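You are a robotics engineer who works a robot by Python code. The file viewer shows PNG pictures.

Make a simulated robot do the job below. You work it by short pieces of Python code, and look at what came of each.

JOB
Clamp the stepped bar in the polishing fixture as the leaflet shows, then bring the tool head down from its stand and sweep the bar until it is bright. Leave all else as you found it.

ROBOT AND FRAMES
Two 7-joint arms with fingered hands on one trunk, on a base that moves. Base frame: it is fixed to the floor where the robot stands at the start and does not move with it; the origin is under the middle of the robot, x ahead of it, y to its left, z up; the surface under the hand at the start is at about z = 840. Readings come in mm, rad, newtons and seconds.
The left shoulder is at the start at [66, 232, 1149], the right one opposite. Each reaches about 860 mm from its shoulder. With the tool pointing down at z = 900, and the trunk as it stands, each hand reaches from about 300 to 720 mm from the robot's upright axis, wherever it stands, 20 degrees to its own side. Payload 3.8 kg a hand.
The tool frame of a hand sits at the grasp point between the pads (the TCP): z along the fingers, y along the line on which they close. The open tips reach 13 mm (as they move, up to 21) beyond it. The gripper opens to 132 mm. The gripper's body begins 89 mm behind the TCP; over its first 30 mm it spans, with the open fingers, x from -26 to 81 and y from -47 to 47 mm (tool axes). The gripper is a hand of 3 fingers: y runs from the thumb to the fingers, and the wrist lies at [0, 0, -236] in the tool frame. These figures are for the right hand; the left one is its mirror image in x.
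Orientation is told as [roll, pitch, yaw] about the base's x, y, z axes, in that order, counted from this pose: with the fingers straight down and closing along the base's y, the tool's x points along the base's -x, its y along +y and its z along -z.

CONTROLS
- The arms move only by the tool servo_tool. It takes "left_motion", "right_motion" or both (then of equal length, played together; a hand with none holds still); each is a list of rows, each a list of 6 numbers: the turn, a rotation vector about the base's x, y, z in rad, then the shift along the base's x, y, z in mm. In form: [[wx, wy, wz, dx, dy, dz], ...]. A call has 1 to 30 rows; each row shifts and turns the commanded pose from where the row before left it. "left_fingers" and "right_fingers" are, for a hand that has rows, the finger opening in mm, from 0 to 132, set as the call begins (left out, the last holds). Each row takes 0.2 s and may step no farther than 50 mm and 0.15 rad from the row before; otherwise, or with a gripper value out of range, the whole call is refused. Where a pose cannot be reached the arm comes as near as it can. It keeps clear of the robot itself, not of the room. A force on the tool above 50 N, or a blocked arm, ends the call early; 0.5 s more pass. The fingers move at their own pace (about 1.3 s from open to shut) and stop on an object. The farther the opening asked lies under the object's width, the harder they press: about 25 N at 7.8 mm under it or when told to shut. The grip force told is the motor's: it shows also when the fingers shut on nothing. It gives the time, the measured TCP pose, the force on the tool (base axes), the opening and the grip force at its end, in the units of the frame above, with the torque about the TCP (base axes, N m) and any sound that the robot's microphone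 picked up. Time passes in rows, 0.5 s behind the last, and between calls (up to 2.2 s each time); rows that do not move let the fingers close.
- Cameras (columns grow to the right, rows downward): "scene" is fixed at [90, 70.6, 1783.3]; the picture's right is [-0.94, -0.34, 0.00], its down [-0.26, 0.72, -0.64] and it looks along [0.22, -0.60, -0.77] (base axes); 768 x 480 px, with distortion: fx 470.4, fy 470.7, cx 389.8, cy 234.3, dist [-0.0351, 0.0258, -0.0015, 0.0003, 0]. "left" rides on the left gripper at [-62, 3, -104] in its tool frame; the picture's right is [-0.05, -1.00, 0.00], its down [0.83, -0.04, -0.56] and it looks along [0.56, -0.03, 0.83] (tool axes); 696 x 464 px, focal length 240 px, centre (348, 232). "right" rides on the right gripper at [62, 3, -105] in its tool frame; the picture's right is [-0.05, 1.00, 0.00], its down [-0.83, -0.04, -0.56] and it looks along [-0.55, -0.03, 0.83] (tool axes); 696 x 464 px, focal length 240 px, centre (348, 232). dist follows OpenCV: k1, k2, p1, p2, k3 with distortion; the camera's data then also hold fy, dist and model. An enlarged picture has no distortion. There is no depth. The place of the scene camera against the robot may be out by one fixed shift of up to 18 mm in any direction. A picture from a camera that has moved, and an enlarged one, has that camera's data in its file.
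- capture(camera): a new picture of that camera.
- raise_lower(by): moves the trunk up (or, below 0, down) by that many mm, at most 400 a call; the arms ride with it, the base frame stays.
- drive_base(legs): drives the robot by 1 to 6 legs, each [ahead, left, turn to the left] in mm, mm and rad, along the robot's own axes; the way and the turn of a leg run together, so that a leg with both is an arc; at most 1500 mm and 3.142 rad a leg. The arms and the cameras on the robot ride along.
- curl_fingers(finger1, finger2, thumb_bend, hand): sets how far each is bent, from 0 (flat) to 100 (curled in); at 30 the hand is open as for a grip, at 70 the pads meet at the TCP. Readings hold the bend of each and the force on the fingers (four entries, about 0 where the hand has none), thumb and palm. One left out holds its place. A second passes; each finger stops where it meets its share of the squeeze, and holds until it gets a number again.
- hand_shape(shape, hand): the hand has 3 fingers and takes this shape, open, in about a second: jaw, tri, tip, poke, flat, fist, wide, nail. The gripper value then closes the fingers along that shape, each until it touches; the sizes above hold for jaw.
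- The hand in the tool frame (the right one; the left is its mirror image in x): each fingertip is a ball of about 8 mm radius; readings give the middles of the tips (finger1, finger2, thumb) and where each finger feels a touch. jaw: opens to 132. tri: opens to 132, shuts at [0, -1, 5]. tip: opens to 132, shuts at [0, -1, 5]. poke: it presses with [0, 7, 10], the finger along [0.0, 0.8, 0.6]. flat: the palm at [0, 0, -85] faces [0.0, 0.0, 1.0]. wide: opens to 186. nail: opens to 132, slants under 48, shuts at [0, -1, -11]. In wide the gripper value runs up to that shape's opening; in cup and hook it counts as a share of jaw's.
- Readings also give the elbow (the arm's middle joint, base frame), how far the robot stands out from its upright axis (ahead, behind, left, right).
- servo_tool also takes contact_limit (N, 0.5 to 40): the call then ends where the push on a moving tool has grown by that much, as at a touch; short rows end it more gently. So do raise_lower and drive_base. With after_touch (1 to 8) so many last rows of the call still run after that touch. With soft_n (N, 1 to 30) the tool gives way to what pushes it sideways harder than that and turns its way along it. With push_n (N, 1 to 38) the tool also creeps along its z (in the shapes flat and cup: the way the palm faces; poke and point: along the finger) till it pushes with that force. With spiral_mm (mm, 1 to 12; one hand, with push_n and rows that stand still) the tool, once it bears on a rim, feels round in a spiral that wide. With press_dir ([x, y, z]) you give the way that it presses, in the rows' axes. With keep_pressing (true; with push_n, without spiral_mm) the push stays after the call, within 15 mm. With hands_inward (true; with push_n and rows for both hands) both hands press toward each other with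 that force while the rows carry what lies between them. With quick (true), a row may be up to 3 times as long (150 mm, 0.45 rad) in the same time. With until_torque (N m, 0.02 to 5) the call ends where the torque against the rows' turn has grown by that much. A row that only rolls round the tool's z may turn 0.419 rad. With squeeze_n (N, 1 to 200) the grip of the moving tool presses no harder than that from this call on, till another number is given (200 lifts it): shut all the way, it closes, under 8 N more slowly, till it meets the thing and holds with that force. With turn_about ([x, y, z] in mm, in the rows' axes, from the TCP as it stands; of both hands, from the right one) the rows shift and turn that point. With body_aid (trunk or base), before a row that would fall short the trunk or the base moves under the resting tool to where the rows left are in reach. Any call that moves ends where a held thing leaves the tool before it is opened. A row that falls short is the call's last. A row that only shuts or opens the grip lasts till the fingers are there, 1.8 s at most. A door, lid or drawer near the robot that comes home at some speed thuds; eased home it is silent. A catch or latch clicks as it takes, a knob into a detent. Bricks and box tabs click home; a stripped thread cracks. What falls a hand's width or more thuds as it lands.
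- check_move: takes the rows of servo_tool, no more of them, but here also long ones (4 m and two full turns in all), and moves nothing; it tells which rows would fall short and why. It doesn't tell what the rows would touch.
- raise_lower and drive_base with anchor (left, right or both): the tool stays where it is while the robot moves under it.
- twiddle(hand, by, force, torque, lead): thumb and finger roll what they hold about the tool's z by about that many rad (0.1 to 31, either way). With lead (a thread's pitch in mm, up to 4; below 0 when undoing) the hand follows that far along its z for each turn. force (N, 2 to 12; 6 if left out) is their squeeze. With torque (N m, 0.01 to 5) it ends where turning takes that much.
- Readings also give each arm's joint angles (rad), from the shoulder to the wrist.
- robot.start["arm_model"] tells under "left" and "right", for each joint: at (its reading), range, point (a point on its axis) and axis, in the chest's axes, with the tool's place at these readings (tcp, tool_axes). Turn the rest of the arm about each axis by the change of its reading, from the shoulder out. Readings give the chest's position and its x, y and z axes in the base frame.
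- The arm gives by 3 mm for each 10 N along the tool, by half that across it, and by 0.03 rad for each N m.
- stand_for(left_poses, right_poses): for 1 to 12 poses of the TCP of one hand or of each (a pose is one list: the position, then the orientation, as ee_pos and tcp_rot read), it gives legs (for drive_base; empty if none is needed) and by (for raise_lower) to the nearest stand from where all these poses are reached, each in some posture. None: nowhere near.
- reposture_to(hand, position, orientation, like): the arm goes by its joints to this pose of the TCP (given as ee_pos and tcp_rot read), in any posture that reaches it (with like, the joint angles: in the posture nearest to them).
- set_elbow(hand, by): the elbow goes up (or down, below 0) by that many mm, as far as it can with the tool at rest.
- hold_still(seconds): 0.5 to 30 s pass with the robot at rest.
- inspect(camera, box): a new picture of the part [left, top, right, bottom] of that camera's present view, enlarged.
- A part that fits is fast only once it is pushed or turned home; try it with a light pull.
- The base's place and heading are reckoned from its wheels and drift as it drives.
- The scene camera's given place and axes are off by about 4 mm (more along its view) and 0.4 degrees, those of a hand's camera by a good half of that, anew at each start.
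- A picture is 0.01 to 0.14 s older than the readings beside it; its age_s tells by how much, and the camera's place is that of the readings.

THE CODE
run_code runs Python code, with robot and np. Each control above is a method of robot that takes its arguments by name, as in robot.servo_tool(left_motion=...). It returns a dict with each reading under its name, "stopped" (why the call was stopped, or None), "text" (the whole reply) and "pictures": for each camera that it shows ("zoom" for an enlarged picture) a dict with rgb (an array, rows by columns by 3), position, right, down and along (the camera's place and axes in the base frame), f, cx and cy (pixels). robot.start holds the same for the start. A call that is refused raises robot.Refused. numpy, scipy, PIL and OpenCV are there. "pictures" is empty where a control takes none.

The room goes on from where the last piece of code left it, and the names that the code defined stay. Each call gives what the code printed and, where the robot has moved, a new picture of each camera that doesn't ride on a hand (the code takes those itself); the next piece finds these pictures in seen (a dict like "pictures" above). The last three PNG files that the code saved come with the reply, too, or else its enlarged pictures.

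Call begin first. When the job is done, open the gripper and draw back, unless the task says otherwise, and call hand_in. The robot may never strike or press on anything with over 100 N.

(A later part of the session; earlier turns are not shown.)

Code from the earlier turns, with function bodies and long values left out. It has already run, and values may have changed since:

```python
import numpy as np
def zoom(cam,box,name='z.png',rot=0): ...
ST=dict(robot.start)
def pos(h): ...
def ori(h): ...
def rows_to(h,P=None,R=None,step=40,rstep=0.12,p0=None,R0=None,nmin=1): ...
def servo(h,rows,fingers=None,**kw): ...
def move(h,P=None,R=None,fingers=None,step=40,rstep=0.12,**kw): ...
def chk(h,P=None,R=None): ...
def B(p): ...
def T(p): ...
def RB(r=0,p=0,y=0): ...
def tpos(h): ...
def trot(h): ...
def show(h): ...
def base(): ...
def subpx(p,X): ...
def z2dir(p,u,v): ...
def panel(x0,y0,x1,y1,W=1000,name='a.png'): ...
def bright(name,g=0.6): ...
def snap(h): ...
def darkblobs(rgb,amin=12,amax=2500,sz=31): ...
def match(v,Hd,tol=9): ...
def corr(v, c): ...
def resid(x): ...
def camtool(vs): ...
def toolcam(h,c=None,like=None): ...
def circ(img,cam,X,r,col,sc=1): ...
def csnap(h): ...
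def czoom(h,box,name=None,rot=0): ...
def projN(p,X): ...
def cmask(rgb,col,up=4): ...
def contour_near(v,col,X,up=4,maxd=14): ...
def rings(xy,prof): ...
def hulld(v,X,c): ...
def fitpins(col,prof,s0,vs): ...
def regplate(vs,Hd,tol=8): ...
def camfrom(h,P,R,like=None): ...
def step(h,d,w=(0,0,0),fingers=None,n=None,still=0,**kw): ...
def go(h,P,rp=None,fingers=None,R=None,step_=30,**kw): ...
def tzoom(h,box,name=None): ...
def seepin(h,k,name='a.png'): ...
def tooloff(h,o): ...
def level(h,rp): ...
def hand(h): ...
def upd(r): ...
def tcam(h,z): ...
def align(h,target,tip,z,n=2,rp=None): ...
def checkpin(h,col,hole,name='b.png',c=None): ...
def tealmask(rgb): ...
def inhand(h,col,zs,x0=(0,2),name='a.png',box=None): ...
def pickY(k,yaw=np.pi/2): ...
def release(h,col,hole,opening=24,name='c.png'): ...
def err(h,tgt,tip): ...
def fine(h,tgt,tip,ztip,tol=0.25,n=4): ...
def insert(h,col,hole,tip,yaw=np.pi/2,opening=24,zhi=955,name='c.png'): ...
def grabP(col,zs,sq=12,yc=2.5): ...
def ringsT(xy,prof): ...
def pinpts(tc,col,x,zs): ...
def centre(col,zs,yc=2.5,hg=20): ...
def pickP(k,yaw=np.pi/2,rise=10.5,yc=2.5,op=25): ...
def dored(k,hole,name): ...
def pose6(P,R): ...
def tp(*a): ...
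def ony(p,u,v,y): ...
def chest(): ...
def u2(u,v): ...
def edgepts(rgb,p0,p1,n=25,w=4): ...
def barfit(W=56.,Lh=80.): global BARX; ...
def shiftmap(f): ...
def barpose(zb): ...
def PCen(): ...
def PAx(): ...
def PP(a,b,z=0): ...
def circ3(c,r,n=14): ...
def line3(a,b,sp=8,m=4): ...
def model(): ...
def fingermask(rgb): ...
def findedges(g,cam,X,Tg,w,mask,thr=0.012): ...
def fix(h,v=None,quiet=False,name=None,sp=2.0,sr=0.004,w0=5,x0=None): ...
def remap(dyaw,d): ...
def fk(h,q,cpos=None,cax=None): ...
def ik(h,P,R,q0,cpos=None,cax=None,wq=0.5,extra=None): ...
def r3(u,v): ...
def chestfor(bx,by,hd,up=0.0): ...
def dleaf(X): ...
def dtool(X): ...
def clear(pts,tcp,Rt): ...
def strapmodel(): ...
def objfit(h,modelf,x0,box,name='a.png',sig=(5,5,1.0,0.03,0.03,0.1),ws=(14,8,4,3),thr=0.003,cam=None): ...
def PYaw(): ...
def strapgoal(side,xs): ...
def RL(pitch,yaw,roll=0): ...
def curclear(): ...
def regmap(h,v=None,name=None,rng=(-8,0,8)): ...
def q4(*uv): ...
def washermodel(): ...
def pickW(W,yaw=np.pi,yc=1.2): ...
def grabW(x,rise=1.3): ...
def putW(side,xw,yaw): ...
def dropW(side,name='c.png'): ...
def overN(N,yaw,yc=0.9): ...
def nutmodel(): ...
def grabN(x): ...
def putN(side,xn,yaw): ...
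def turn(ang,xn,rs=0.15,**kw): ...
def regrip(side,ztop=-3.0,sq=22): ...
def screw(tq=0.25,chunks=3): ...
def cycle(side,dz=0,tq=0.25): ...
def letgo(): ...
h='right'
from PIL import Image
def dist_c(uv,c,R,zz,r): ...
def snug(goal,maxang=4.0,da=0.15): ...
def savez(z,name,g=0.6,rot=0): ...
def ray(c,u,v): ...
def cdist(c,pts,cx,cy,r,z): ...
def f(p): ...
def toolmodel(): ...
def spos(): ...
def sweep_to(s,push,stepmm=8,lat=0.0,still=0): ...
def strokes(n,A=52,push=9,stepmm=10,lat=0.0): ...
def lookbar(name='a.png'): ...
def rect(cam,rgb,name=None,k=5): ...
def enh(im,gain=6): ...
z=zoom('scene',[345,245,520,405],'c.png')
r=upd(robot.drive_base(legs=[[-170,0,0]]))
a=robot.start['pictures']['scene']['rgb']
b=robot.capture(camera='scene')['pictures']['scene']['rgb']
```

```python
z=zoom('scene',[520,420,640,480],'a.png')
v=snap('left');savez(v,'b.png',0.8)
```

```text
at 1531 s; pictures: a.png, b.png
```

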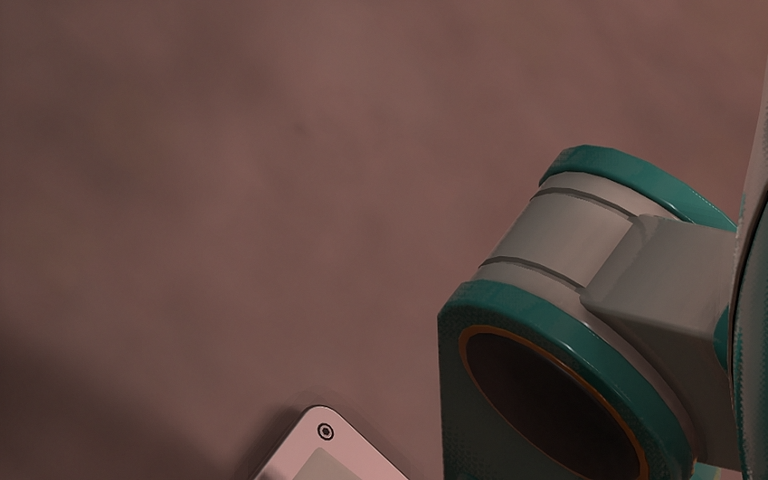

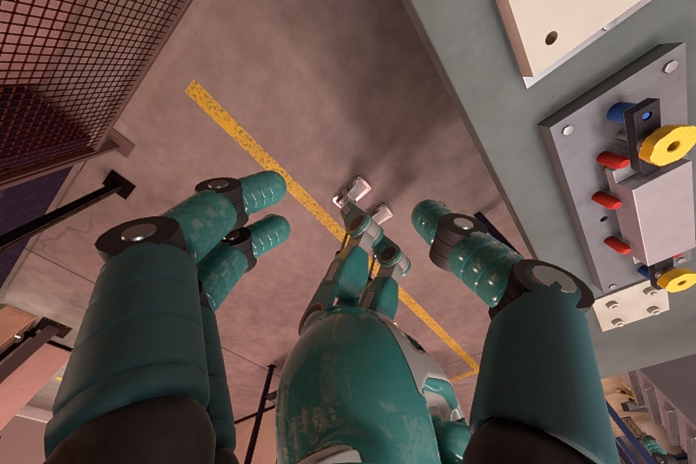

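Request:
hand_in()

```text
Handed in.
```

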